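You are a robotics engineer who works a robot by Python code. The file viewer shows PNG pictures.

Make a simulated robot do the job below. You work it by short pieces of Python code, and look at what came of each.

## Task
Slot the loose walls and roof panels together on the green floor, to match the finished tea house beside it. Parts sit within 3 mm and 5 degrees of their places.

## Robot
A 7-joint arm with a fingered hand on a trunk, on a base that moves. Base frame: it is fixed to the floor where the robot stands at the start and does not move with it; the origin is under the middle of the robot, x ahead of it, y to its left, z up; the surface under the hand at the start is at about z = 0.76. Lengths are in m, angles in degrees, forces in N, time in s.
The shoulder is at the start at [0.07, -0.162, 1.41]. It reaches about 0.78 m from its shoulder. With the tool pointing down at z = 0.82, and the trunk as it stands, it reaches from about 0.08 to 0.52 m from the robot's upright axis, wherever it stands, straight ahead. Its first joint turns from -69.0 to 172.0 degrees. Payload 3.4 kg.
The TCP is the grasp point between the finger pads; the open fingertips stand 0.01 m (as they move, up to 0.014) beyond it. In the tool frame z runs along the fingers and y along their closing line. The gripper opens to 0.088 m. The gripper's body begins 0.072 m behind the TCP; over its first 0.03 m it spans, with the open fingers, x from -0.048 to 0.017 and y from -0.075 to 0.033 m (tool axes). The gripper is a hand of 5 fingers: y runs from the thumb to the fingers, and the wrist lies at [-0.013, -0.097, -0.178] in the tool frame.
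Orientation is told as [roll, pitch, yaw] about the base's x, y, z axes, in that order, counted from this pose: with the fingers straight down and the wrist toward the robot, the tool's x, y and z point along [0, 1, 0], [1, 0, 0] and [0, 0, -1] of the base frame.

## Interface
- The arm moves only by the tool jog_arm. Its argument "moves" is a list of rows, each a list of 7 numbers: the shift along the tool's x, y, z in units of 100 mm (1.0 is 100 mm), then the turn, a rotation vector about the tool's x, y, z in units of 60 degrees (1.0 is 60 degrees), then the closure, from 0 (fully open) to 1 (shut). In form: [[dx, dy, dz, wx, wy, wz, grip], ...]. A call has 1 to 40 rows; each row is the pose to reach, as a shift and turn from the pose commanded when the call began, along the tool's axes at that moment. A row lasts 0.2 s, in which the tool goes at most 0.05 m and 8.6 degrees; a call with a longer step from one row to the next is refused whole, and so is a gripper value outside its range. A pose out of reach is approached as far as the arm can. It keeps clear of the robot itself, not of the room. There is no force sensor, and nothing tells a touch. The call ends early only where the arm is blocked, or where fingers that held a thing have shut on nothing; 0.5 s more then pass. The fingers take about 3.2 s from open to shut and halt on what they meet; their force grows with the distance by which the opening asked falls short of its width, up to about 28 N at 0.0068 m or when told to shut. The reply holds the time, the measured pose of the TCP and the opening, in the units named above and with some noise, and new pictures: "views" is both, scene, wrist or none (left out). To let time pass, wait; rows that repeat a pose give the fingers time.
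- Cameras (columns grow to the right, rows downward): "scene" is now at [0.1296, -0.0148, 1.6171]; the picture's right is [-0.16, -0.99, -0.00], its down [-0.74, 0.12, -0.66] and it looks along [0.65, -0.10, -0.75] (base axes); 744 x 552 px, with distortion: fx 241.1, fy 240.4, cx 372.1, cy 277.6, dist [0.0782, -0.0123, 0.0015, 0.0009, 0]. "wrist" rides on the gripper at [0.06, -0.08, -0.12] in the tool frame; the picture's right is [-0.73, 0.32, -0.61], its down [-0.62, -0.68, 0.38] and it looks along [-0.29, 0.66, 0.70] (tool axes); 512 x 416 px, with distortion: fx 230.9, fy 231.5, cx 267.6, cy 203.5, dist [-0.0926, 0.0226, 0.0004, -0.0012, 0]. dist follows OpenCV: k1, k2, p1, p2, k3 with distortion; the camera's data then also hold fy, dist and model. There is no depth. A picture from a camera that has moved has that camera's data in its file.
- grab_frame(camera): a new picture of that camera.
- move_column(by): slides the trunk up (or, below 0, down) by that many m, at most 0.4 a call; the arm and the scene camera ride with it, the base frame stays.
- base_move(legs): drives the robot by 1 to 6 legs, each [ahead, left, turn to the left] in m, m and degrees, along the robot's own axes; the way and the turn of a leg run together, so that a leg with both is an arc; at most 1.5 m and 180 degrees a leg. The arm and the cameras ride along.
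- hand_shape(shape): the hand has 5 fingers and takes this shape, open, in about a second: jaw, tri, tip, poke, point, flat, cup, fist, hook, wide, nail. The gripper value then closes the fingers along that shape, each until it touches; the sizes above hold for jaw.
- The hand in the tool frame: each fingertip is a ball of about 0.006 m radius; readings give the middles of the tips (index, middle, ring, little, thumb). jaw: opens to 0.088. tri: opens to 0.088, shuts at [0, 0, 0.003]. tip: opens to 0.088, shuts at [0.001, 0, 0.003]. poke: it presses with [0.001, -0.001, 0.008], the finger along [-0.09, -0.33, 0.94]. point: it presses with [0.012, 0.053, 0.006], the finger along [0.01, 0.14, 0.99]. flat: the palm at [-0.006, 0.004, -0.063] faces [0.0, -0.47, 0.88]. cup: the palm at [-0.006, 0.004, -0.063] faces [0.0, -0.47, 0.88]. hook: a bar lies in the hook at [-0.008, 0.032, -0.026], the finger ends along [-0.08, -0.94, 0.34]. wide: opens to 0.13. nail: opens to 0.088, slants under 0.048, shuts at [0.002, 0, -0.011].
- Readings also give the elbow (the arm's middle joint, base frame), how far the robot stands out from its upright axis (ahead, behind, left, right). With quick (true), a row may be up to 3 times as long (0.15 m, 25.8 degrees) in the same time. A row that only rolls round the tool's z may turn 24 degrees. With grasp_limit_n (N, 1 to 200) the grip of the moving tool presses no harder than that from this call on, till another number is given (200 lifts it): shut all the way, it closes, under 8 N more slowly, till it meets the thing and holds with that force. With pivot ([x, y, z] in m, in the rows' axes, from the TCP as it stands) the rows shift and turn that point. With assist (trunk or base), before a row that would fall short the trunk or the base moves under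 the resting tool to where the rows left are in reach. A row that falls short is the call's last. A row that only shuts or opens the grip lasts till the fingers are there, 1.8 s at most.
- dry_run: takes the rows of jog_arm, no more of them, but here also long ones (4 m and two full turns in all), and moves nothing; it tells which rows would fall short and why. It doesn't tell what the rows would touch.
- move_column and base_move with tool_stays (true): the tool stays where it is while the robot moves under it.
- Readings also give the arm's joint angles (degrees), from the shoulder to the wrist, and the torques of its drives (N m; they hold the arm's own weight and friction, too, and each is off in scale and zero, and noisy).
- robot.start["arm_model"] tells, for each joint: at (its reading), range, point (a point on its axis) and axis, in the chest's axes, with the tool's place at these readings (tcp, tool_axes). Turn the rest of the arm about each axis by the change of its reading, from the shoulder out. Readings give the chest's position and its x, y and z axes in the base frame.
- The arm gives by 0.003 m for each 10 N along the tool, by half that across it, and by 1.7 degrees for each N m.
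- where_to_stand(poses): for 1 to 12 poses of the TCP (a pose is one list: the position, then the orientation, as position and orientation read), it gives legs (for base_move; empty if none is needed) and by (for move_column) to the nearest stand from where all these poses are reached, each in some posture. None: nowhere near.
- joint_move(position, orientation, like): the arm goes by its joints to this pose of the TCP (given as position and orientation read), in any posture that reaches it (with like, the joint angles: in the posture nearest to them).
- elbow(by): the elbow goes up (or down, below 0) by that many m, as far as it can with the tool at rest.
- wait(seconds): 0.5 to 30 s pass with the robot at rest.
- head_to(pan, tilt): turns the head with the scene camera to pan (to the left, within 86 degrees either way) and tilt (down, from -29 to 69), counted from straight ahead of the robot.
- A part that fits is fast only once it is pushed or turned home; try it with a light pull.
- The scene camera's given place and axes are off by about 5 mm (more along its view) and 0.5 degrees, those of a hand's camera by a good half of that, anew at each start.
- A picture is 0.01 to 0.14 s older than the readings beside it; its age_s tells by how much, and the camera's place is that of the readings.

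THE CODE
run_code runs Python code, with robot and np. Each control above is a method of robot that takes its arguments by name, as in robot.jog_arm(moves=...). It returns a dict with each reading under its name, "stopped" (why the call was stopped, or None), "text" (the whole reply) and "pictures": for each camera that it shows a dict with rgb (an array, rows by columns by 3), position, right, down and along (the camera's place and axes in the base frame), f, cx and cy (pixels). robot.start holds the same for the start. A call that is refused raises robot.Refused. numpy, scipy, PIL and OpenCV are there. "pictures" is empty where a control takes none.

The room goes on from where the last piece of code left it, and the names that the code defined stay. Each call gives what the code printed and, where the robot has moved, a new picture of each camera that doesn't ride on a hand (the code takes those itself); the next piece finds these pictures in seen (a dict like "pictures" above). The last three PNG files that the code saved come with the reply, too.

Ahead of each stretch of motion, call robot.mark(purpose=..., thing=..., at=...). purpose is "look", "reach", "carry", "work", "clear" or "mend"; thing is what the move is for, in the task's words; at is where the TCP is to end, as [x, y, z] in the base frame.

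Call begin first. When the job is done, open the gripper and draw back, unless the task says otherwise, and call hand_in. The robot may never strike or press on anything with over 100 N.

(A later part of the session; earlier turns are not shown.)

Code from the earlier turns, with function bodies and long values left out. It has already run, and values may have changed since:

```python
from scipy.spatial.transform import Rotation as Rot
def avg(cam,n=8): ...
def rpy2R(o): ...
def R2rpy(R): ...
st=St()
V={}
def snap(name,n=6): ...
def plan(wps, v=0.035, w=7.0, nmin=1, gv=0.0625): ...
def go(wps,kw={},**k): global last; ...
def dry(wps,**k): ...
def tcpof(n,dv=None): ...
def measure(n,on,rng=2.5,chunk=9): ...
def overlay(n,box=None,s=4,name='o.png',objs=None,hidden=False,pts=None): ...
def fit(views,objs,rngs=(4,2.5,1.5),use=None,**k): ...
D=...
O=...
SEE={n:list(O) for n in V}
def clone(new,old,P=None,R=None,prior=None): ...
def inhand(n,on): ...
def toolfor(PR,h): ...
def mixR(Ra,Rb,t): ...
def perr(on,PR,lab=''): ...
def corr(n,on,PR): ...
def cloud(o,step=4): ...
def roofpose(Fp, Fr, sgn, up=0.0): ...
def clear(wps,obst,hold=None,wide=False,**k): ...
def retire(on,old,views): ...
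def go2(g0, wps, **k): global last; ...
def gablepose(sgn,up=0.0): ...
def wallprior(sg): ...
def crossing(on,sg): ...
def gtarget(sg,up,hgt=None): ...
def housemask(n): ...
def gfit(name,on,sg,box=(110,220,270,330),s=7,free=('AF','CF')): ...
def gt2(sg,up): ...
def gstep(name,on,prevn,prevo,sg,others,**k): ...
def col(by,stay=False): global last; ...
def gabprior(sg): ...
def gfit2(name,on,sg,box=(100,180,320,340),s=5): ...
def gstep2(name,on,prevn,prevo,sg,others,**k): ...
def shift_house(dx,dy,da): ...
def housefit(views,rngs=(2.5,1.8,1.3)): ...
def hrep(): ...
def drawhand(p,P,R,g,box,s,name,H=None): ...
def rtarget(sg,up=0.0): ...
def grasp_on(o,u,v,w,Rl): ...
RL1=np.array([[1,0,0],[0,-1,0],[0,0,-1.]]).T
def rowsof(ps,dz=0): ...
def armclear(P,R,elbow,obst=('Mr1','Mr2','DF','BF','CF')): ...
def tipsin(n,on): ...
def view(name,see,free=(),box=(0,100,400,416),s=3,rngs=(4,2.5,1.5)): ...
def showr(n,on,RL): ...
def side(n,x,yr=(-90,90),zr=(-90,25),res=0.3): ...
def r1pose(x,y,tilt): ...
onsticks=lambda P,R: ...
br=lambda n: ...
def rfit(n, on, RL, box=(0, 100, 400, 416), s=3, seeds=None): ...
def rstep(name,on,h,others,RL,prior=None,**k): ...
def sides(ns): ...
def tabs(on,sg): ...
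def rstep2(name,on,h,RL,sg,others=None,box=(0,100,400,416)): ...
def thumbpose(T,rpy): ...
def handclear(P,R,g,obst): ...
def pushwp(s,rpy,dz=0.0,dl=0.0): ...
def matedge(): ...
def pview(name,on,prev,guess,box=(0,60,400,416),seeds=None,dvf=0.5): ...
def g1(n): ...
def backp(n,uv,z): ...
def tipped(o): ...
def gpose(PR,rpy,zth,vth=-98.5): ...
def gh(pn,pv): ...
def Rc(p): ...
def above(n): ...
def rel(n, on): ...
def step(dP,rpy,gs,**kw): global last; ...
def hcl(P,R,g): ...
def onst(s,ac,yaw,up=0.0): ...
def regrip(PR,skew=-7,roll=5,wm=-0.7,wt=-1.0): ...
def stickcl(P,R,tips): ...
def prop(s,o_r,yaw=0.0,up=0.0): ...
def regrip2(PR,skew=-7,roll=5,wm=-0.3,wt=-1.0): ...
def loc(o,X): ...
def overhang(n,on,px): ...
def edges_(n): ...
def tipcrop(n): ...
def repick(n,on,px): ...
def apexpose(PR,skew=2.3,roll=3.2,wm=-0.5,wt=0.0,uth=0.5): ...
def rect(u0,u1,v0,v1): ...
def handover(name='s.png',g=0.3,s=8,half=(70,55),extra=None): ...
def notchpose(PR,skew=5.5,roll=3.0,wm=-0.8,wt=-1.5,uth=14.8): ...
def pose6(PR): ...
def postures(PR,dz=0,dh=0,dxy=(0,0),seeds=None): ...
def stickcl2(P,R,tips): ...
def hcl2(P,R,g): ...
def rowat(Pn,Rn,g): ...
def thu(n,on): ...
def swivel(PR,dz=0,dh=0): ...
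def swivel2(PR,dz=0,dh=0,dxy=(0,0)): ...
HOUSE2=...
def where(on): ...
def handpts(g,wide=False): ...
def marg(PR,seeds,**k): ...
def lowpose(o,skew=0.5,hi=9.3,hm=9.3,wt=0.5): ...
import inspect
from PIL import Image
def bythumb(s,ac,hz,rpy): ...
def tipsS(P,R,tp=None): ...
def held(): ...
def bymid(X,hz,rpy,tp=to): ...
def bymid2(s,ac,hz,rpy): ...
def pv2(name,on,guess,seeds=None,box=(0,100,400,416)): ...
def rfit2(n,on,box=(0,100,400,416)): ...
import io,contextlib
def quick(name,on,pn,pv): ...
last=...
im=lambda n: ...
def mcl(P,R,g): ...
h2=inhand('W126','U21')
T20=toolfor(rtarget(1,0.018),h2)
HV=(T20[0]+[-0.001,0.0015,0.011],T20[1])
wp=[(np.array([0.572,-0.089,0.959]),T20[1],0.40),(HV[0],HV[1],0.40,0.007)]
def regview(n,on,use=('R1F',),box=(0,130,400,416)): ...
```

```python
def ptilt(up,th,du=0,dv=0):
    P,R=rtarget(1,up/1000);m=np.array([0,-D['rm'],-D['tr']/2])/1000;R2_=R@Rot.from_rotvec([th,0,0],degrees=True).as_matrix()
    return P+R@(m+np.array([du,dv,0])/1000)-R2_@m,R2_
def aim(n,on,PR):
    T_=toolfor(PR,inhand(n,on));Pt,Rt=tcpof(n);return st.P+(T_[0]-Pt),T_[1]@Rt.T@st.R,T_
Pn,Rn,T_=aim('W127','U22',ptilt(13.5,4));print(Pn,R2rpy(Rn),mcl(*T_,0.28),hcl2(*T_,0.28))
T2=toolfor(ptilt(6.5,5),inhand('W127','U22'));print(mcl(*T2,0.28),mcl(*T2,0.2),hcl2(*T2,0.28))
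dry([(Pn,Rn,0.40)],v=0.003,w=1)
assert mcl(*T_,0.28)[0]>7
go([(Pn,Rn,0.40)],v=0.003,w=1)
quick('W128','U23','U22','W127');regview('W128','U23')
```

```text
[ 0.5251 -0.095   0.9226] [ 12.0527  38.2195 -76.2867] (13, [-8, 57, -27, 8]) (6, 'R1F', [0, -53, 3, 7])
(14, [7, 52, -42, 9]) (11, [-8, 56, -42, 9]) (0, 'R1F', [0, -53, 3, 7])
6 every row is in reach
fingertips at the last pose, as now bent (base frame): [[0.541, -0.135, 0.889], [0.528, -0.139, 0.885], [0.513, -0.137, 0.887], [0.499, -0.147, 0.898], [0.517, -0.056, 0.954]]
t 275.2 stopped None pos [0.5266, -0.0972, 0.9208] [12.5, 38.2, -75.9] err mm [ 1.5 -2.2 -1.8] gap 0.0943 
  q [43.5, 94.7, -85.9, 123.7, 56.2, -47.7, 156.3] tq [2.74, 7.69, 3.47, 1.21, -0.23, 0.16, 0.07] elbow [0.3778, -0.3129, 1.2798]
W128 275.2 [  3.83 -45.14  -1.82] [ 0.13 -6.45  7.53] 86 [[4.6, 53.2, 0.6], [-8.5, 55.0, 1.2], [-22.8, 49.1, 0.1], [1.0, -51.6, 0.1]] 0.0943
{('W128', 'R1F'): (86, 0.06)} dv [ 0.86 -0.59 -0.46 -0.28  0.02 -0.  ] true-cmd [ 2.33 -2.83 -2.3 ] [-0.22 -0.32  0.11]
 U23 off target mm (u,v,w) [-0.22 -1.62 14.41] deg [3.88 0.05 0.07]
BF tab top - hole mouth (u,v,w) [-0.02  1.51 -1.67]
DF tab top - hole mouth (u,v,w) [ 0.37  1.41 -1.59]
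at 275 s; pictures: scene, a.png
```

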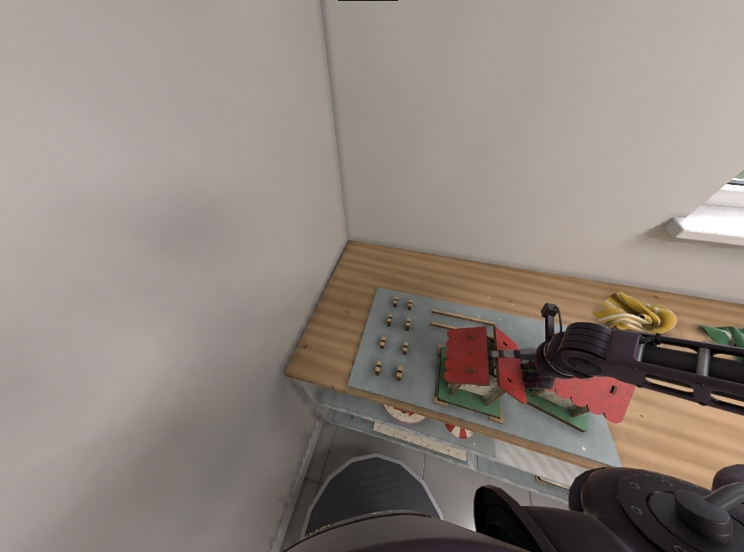

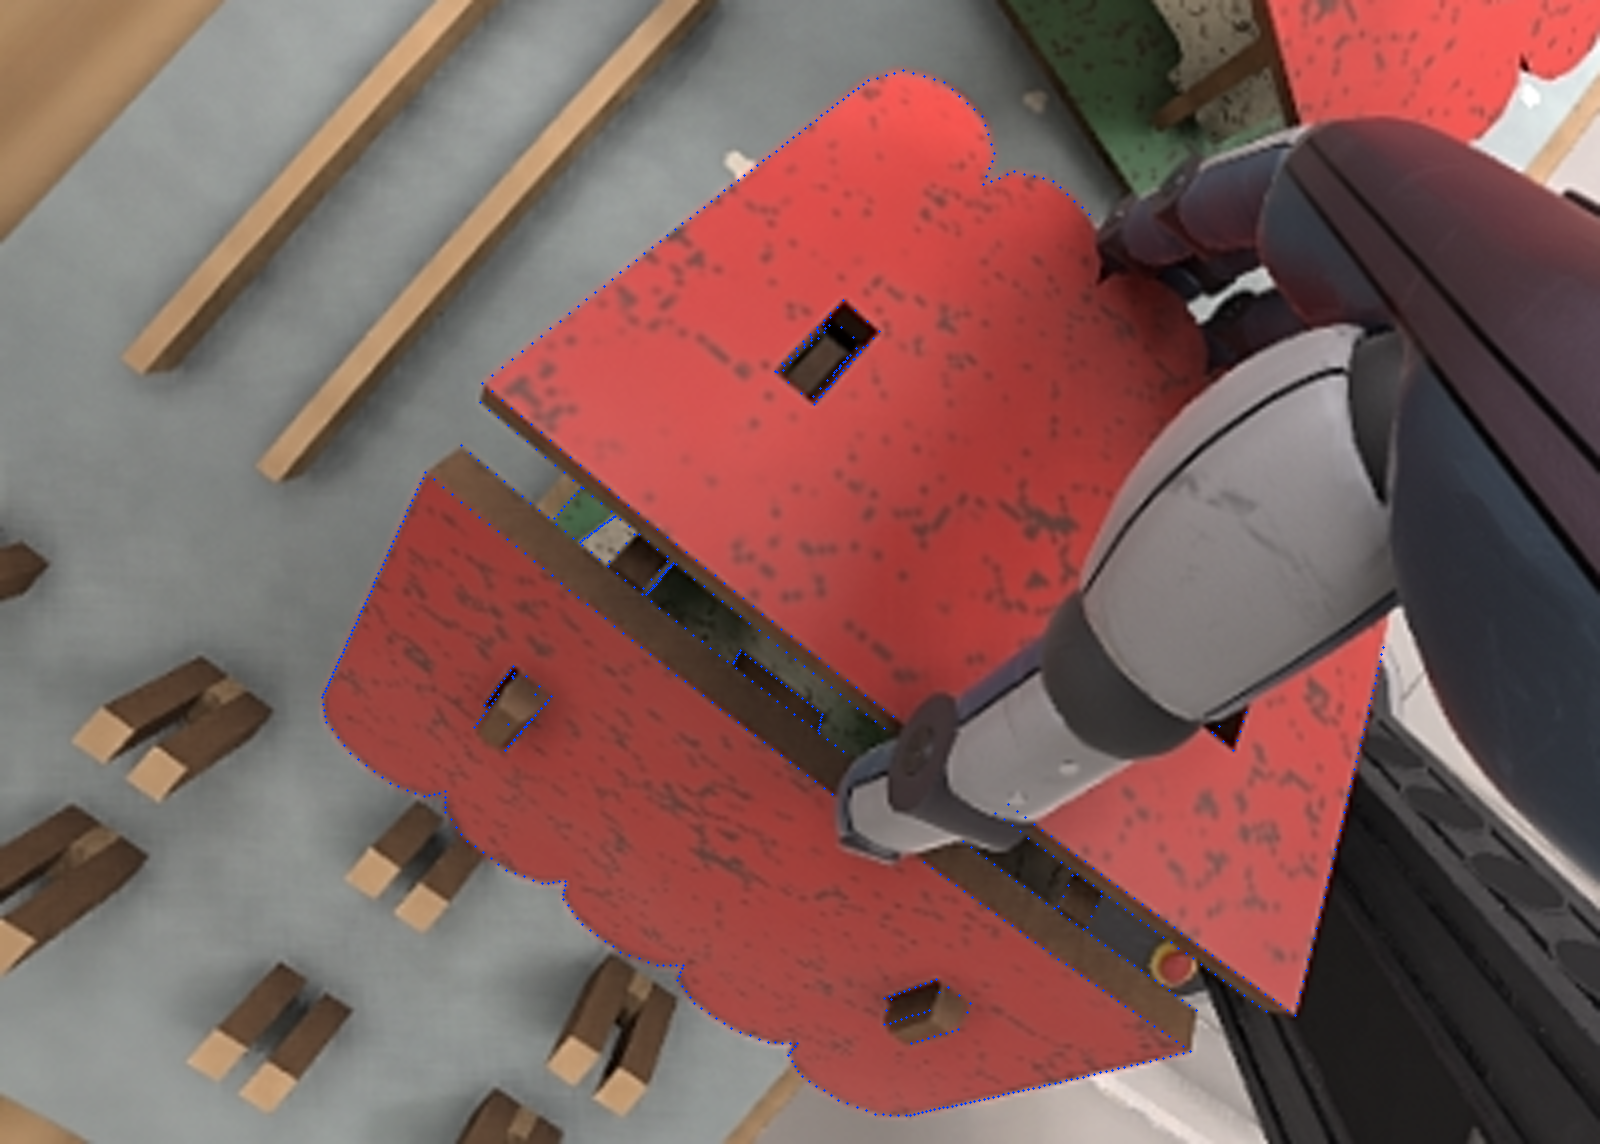

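```python
Pa,Ra,_=aim('W128','U23',ptilt(10.3,4.3,dv=-0.2));Pn,Rn,T_=aim('W128','U23',ptilt(6.3,5,dv=-0.3))
robot.mark(purpose='carry',thing='second roof panel',at=T_[0].tolist())
go([(Pa,Ra,0.40),(Pn,Rn,0.40)],v=0.0012,w=1)
quick('W129','U24','U23','W128');regview('W129','U24');tipsin('W129','U24')
def holecrop(ns):
    Image.fromarray(np.clip((np.vstack([np.hstack([im(n)[195:245,180:230] for n in ns]),np.hstack([im(n)[290:340,285:335] for n in ns])])/255)**0.55*255,0,255).astype(np.uint8)).resize((500*len(ns),1000),Image.BICUBIC).save('b.png')
holecrop(['W128','W129'])
```

```text
t 276.8 stopped None pos [0.5267, -0.0918, 0.9169] [12.2, 39.4, -76.1] err mm [ 1.7 -1.1 -1.5] gap 0.0943 
  q [43.3, 94.0, -86.0, 123.2, 56.5, -46.8, 156.4] tq [2.75, 6.81, 3.63, 1.29, -0.22, 0.06, 0.07] elbow [0.3781, -0.3129, 1.2754]
W129 276.8 [  3.67 -45.11  -1.97] [ 0.19 -6.43  7.42] 84 [[4.6, 53.2, 0.6], [-8.5, 55.0, 1.2], [-22.8, 49.1, 0.1], [-0.2, -52.2, -0.4]] 0.0943
{('W129', 'R1F'): (84, 0.04)} dv [ 0.59 -1.12  0.18 -0.29 -0.08 -0.02] true-cmd [ 2.31 -2.18 -1.31] [-0.24  0.01  0.16]
 U24 off target mm (u,v,w) [0.   0.34 9.96] deg [ 5.06  0.28 -0.04]
BF tab top - hole mouth (u,v,w) [-0.18 -0.23  3.49]
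DF tab top - hole mouth (u,v,w) [ 0.21 -0.15  3.89]
tips in U24 frame [[13.9, -97.4, -1.4], [1.2, -100.8, -3.4], [-13.7, -96.8, -4.0], [-28.5, -96.5, 10.3], [-4.5, 6.5, -2.1]]
at 277 s; pictures: scene, a.png, b.png
```

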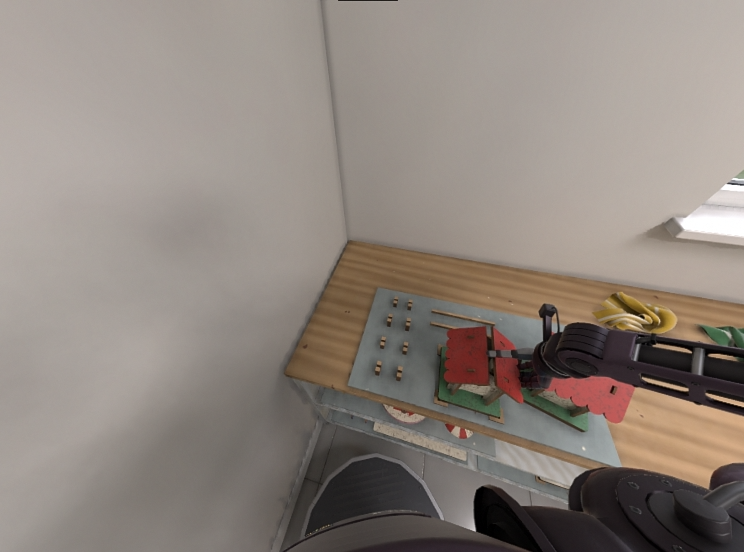

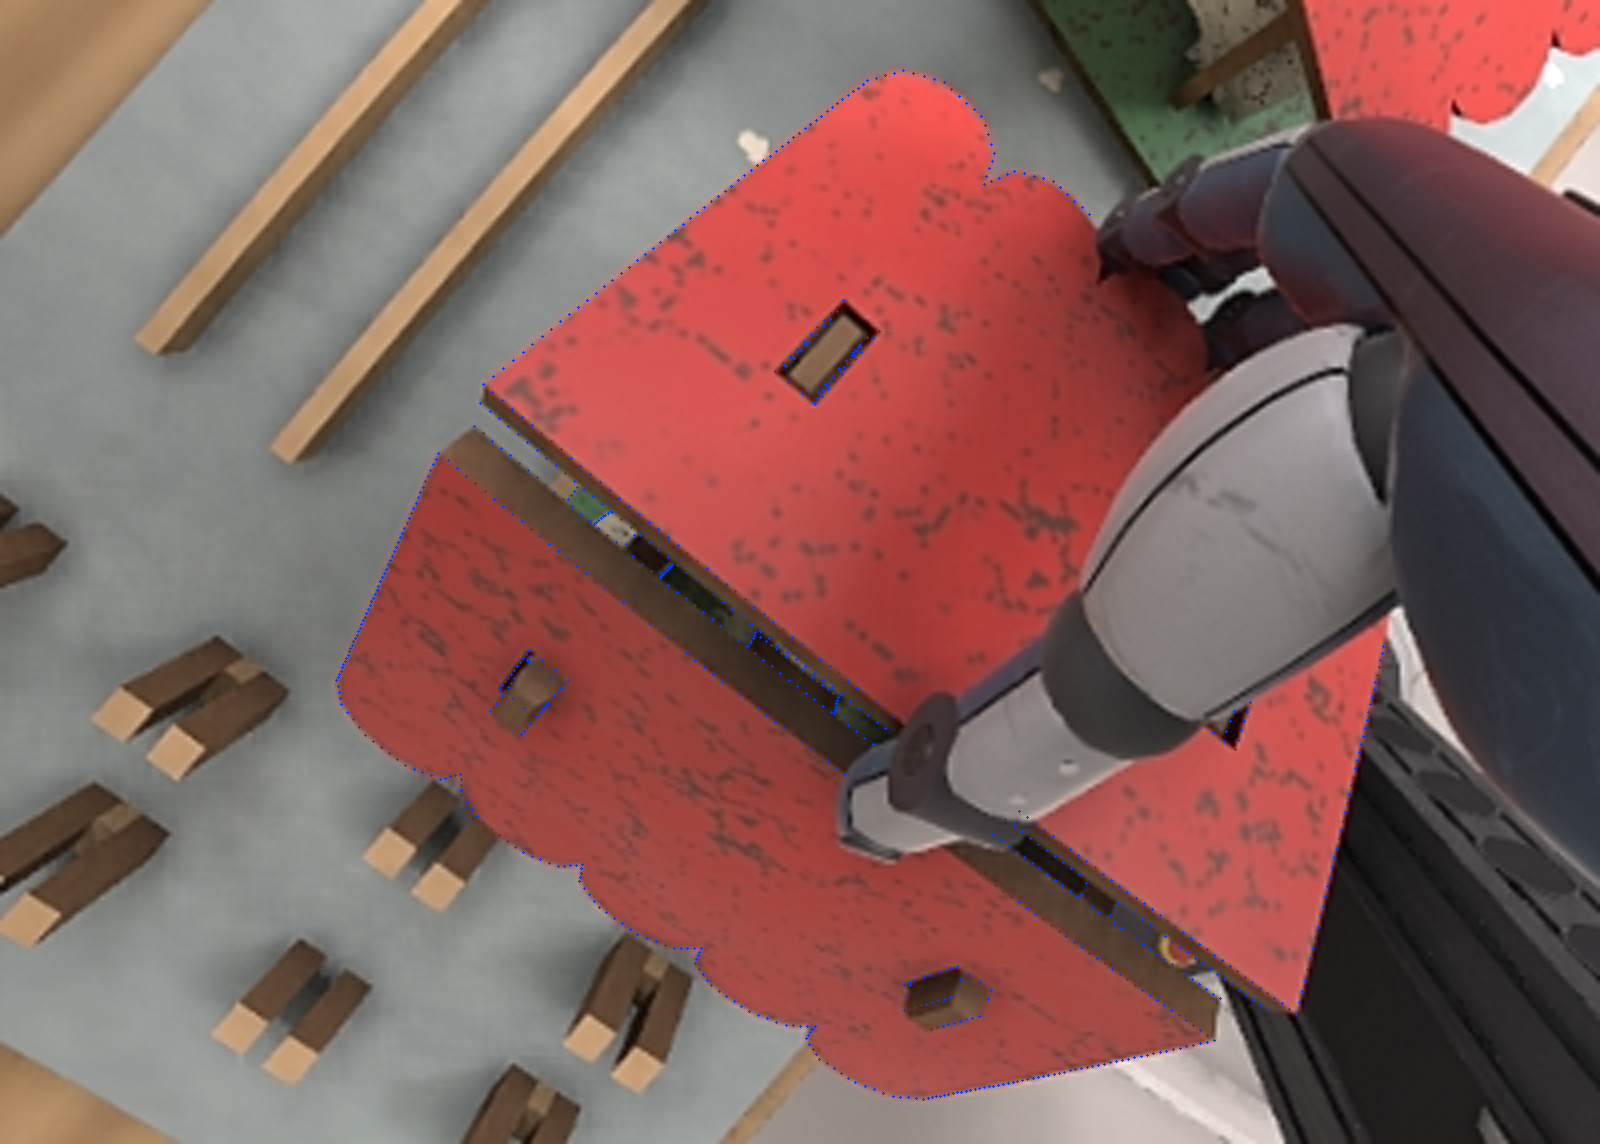

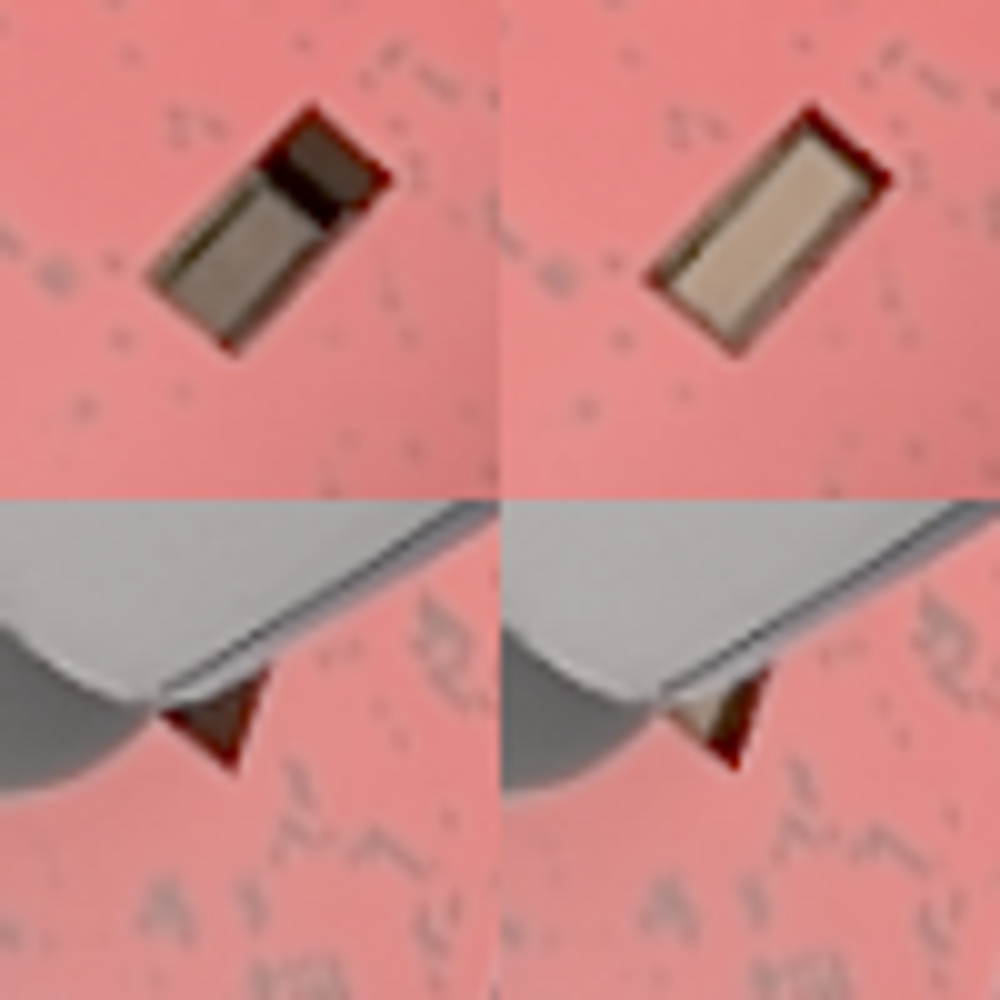

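```python
robot.mark(purpose='clear',thing='second roof panel',at=st.P.tolist())
step([0,0,0],None,[0.22])
def q2(name,on,PR,use=('R1F',)):
    with contextlib.redirect_stdout(io.StringIO()):
        snap(name);V[name]['sg']=[2]*3+[0.15]*3;V[name]['mask']=housemask(name);SEE[name]=[on]+HOUSE2;V[name]['dv']=V['W129']['dv']*0.7
        clone(on,'R2',*PR[0]);fit([name],[],rngs=(3,2,1.3),use=list(use));best=None
        for pr in PR:
            clone(on,'R2',*pr);rfit(name,on,RL1,seeds=[(0,0,0)]);m=len(measure(name,on,0.8))
            if best is None or m>best[0]: best=(m,O[on]['P'].copy(),O[on]['R'].copy())
        clone(on,'R2',*best[1:])
    print('edges',best[0]);regview(name,on,use);tipsin(name,on)
q2('W130','U25',[ptilt(0.3,0),ptilt(2,2.5),ptilt(4,6),ptilt(6,8)])
holecrop(['W129','W130'])
```

```text
t 278.0 stopped None pos [0.5266, -0.0918, 0.917] [12.2, 39.4, -76.1] err mm [ 1.6 -1.1 -1.4] gap 0.0988 
  q [43.3, 94.0, -86.0, 123.2, 56.5, -46.8, 156.4] tq [3.11, 7.55, 3.63, 1.04, -0.13, 0.18, 0.04] elbow [0.3781, -0.3129, 1.2754]
[[0.0054, 0.0558, -0.0026], [-0.0093, 0.058, -0.0015], [-0.0228, 0.0565, -0.0025], [-0.0361, 0.0517, -0.0187], [0.0006, -0.0572, -0.0017]]
edges 71
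{('W130', 'R1F'): (86, 0.06)} dv [ 0.55 -1.14  0.06 -0.29 -0.06 -0.01] true-cmd [ 2.17 -2.2  -1.33] [-0.24  0.02  0.17]
 U25 off target mm (u,v,w) [-0.42 -0.18  1.01] deg [-0.16 -0.08  0.06]
BF tab top - hole mouth (u,v,w) [0.18 0.44 9.43]
DF tab top - hole mouth (u,v,w) [0.57 0.34 9.32]
tips in U25 frame [[14.7, -99.2, 1.6], [0.6, -102.9, -1.3], [-13.0, -103.1, -1.8], [-28.5, -101.5, 13.1], [-4.2, 12.1, 9.3]]
at 278 s; pictures: scene, a.png, b.png
```

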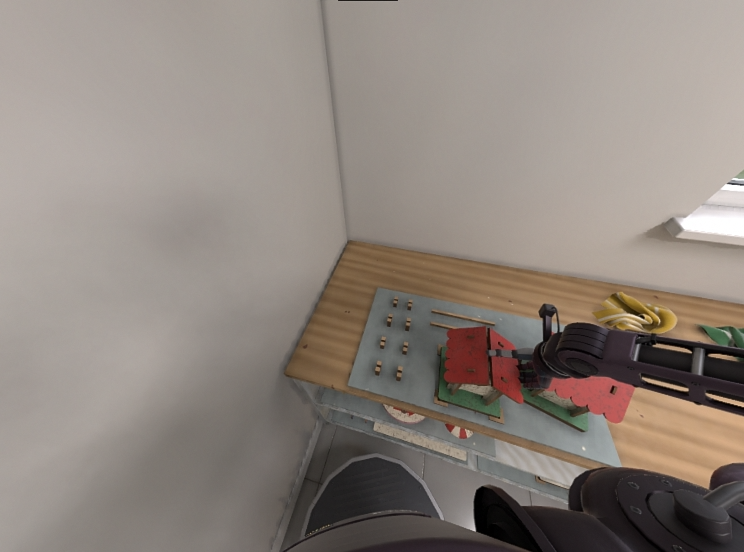

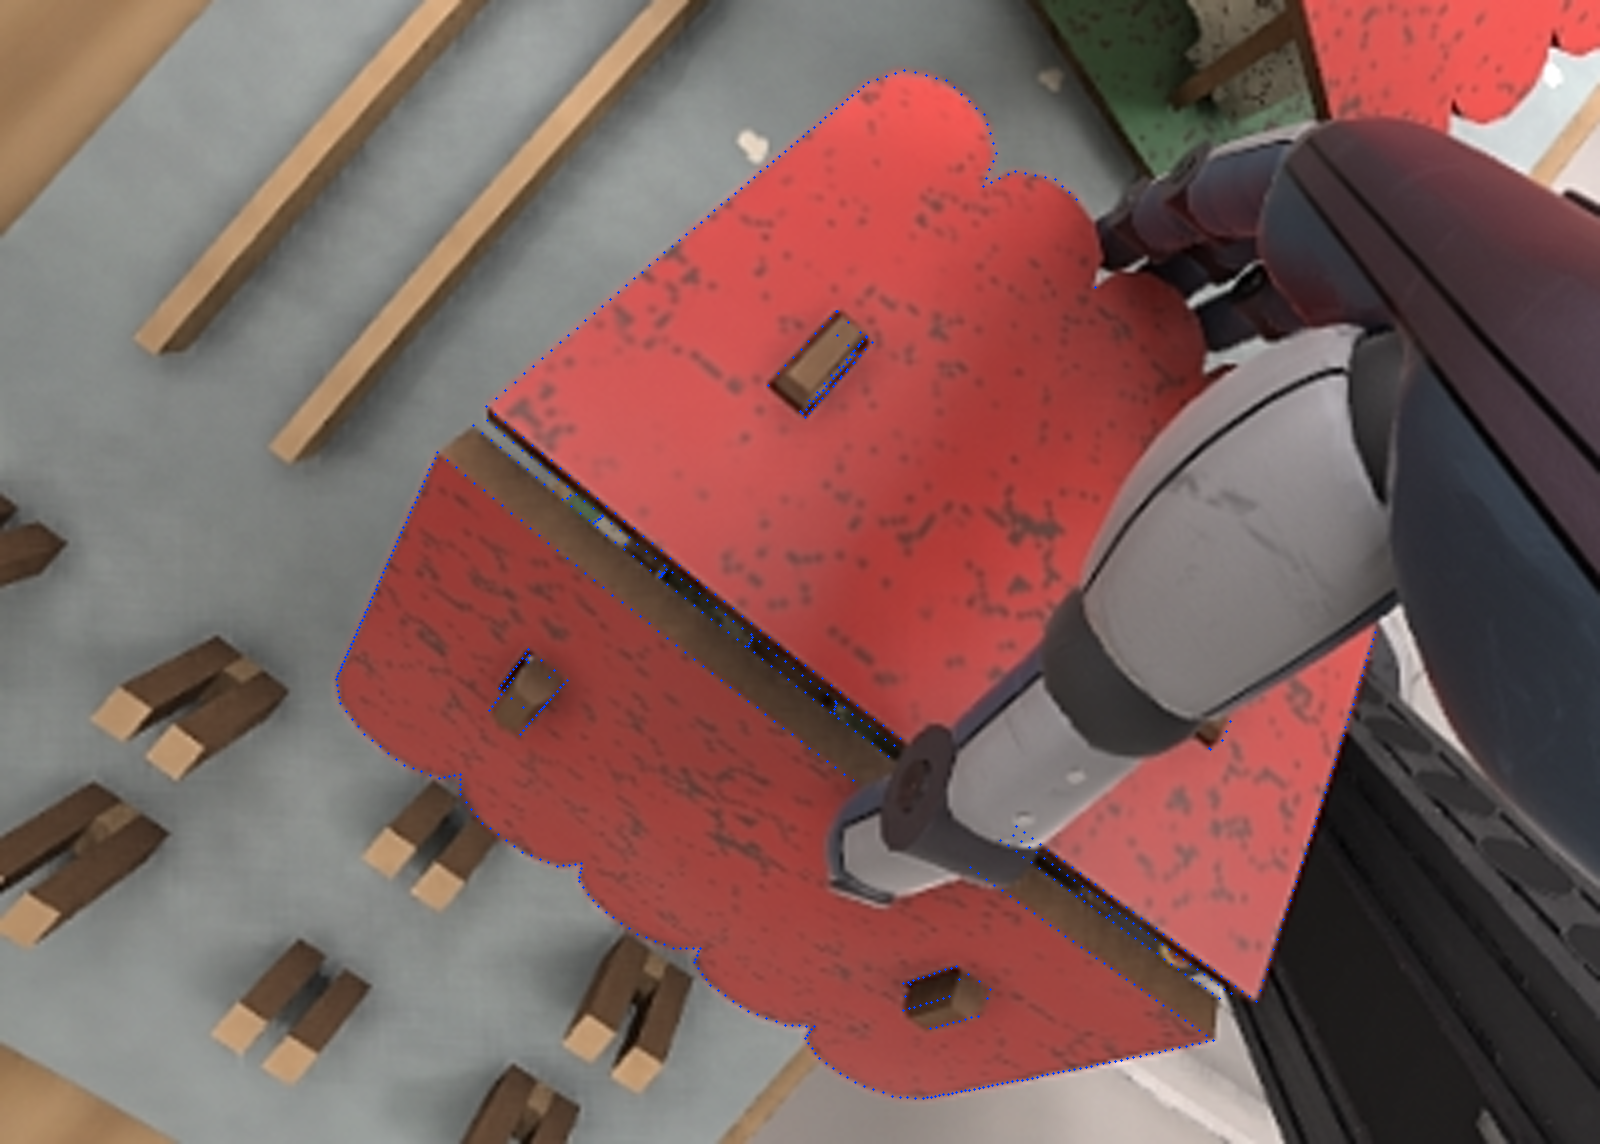

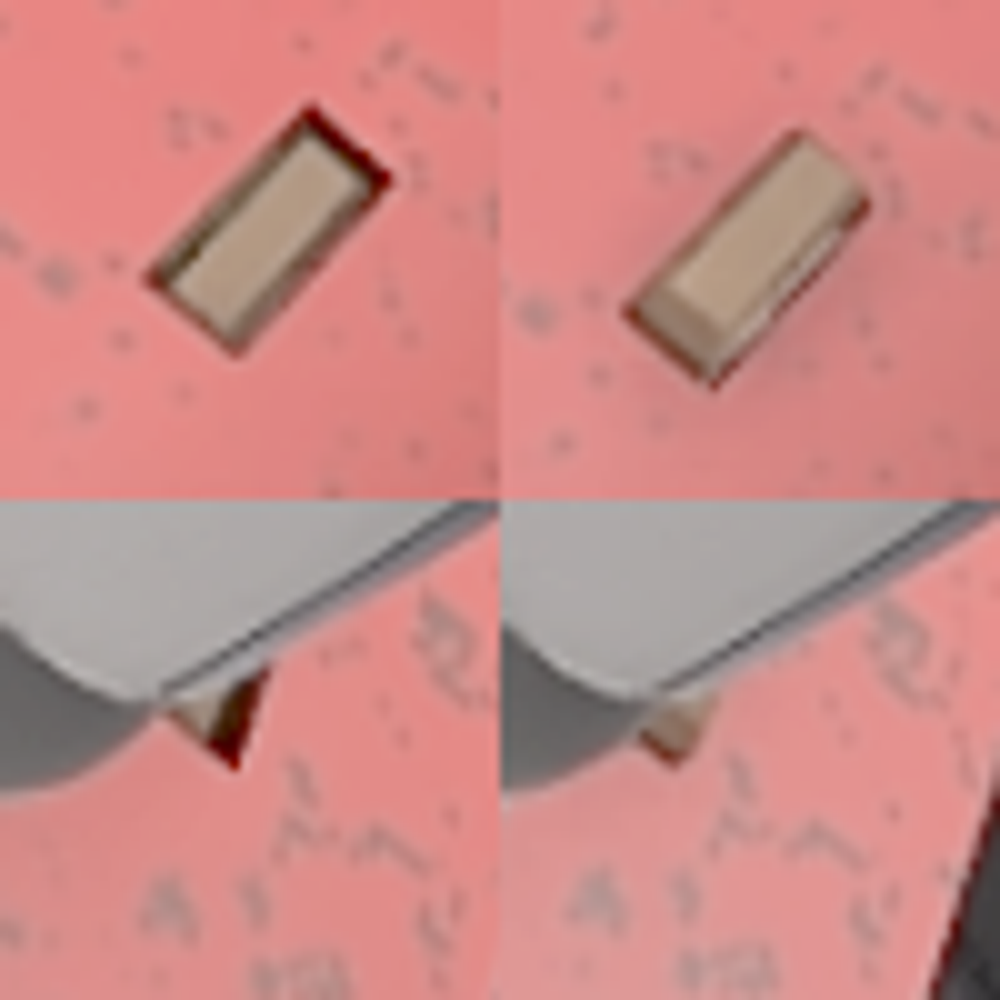

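```python
o=O['U25'];Pt,Rt=tcpof('W130');offt=Pt-st.P
P1=st.P+o['R'][:,2]*0.013-o['R'][:,1]*0.001;P2=P1+np.array([0,0.008,0.022])
for P in(st.P,P1,P2): print(mcl(P+offt,st.R,0.22),loc(o,P+offt+np.array(last['fingertips'])@Rt.T).tolist())
robot.mark(purpose='clear',thing='second roof panel',at=P2.tolist())
assert mcl(P1+offt,st.R,0.22)[0]>=6
go([(P1,st.R,0.22,0.004),(P2,st.R,0.22)],v=0.007)
q2('W131','U26',[(O['U25']['P'].copy(),O['U25']['R'].copy()),ptilt(0.3,0)])
overlay('W131',(0,0,512,416),3,'a.png')
```

```text
(12, [7, 55, -42, 9]) [[14.7, -99.2, 1.6], [0.6, -102.9, -1.3], [-13.0, -103.1, -1.8], [-28.5, -101.5, 13.1], [-4.2, 12.1, 9.3]]
(8, [-8, 60, -27, 8]) [[14.7, -100.2, 14.6], [0.6, -103.9, 11.7], [-13.0, -104.1, 11.2], [-28.5, -102.5, 26.1], [-4.2, 11.1, 22.3]]
(25, [7, 60, -27, 8]) [[15.3, -81.0, 28.1], [1.2, -84.8, 25.2], [-12.4, -85.0, 24.7], [-27.8, -83.4, 39.6], [-3.6, 30.2, 35.8]]
t 279.8 stopped None pos [0.527, -0.0932, 0.949] [12.3, 39.3, -76.1] err mm [ 1.4 -2.2 -1.5] gap 0.1018 
  q [45.1, 98.0, -82.4, 126.9, 62.0, -50.3, 153.0] tq [3.1, 6.46, 3.83, 0.72, -0.05, 0.06, -0.02] elbow [0.3667, -0.3197, 1.2903]
edges 51
{('W131', 'R1F'): (72, 0.06)} dv [ 0.36 -0.65  0.87 -0.22  0.01  0.  ] true-cmd [ 1.76 -2.89 -0.62] [-0.25 -0.    0.12]
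 U26 off target mm (u,v,w) [-0.68 -0.13  0.94] deg [ 0.04 -0.28  0.11]
BF tab top - hole mouth (u,v,w) [0.44 0.45 9.78]
DF tab top - hole mouth (u,v,w) [0.83 0.29 9.36]
tips in U26 frame [[14.8, -80.7, 27.8], [1.7, -84.0, 24.7], [-12.8, -86.3, 27.1], [-27.8, -85.9, 41.6], [-3.8, 30.6, 37.9]]
at 280 s; pictures: scene, a.png
```

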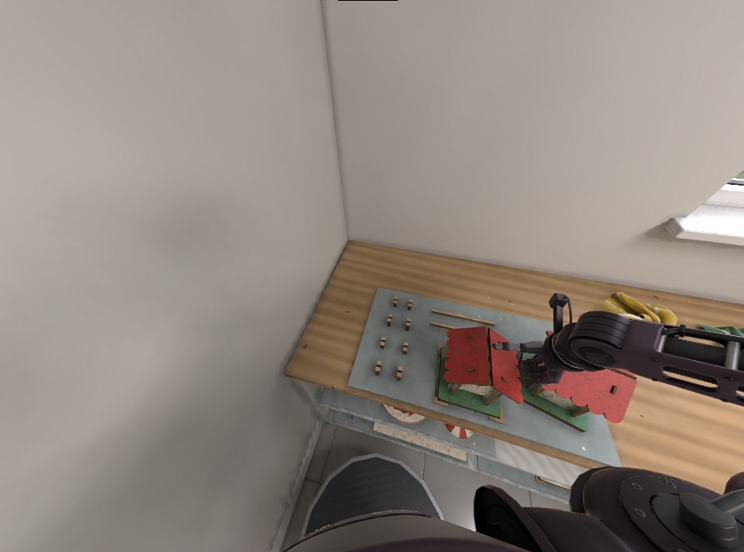

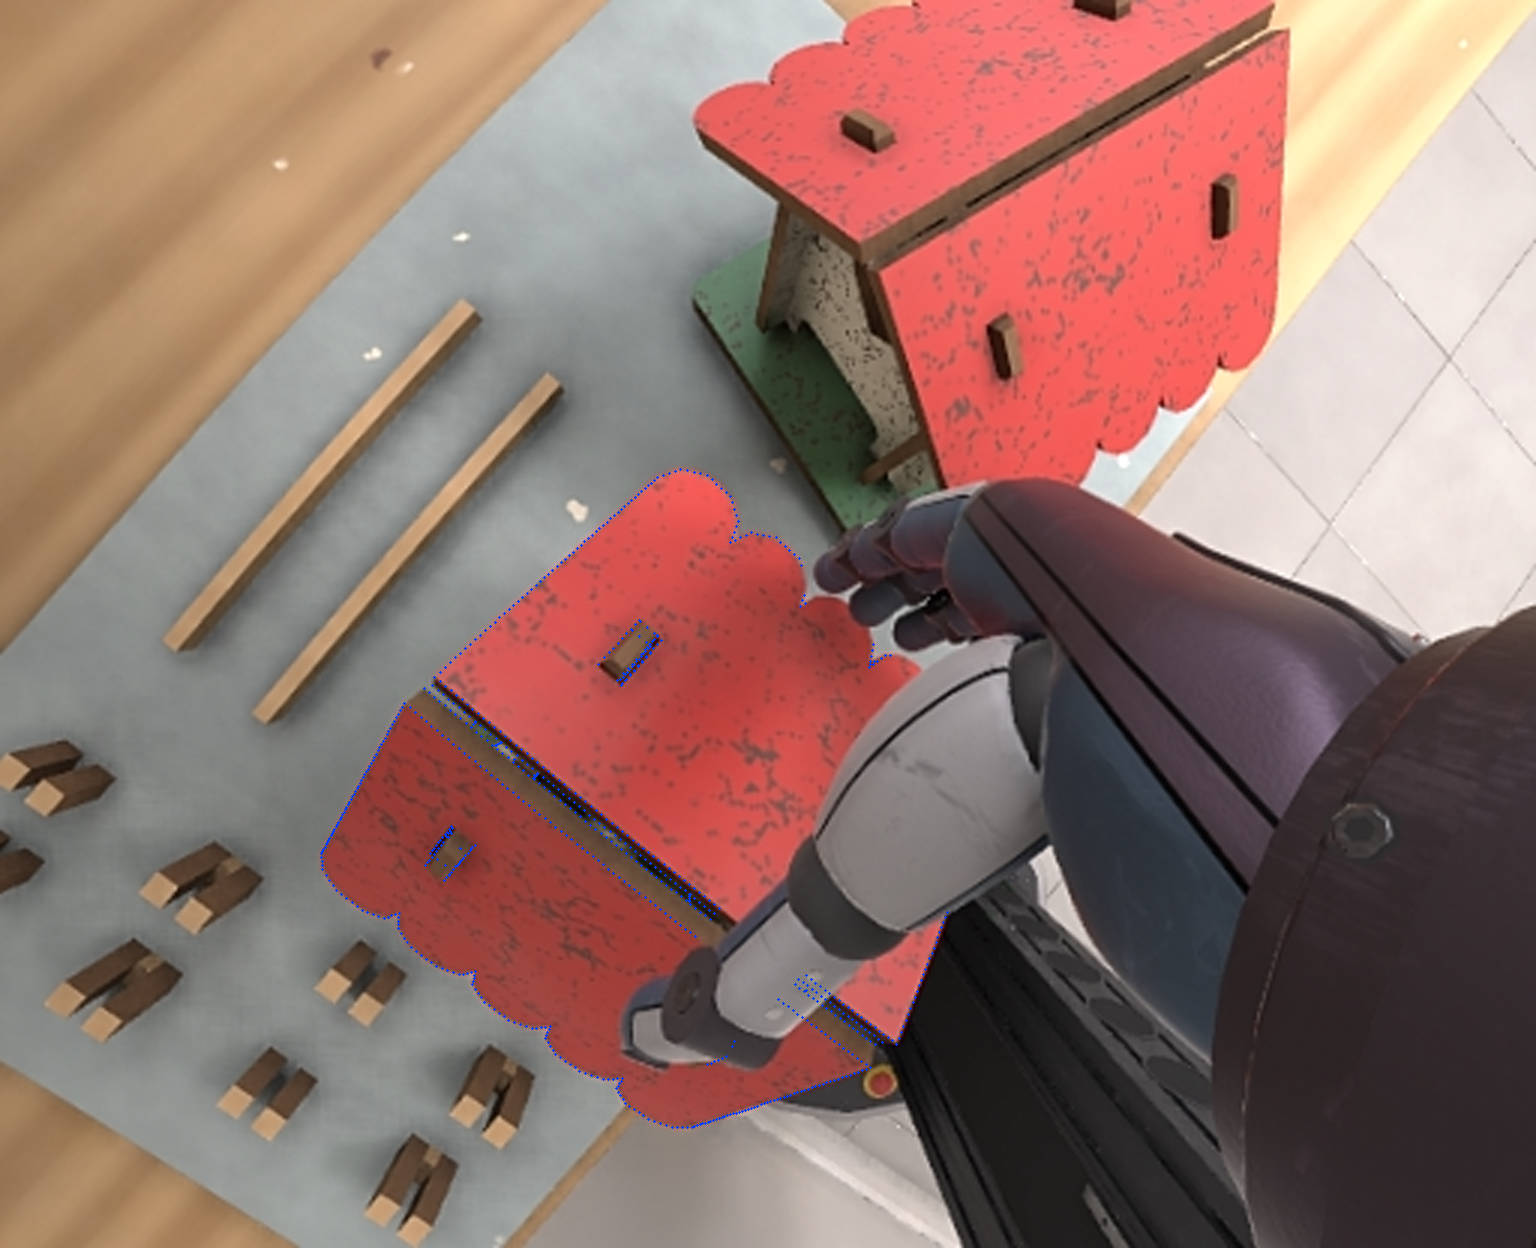

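```python
wp=[(st.P+[0.004,0,0.04],st.R,0.17),(st.P+[0.03,-0.06,0.14],rpy2R([8,30,-62]),0.0)]
txt=robot.dry_run(moves=plan(wp,v=0.025)[0])['text'];print(txt);clear(wp,['Mr1','Mr2','R1F','U26'],wide=True,v=0.025)
assert 'every row' in txt
robot.mark(purpose='clear',thing='tea house',at=wp[-1][0].tolist())
go(wp,v=0.025)
snap('W132');n='W132';V[n]['sg']=[2]*3+[0.2]*3;V[n]['mask']=housemask(n);clone('R2F','R2',O['U26']['P'].copy(),O['U26']['R'].copy());SEE[n]=['R2F']+HOUSE2+['Mr1','Mr2']
print(fit([n],[],rngs=(3,2,1.3),use=['R1F','R2F','Mr1','Mr2']),V[n]['dv']);overlay(n,(0,0,512,416),3,'a.png')
p=avg('scene',8);a=np.asarray(p['rgb'] if isinstance(p,dict) else p)
Image.fromarray(np.clip(a[270:480,330:660],0,255).astype('uint8')).resize((1650,1050),Image.LANCZOS).save('s.png')
```

```text
every row is in reach
fingertips at the last pose, as now bent (base frame): [[0.584, -0.194, 1.062], [0.572, -0.2, 1.059], [0.56, -0.208, 1.061], [0.548, -0.219, 1.075], [0.534, -0.111, 1.12]]
clearance hand/part: 24U26 43U26 54Mr1 60Mr1 72Mr1 89Mr1 105Mr1
t 281.7 stopped None pos [0.5571, -0.1522, 1.0877] [8.1, 30.0, -61.6] err mm [ 1.5 -1.2 -2.8] gap 0.1291 
  q [50.8, 109.6, -59.4, 122.5, 87.5, -73.7, 113.5] tq [1.66, 7.05, 4.63, -0.73, -0.21, 0.15, 0.05] elbow [0.3242, -0.3318, 1.3396]
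{('W132', 'R2F'): (41, 0.16), ('W132', 'R1F'): (64, 0.07), ('W132', 'Mr1'): (18, 0.46), ('W132', 'Mr2'): (40, 0.11)} [ 0.6475 -0.2647  1.2455 -0.1469 -0.0224 -0.2713]
at 282 s; pictures: scene, a.png, s.png
```

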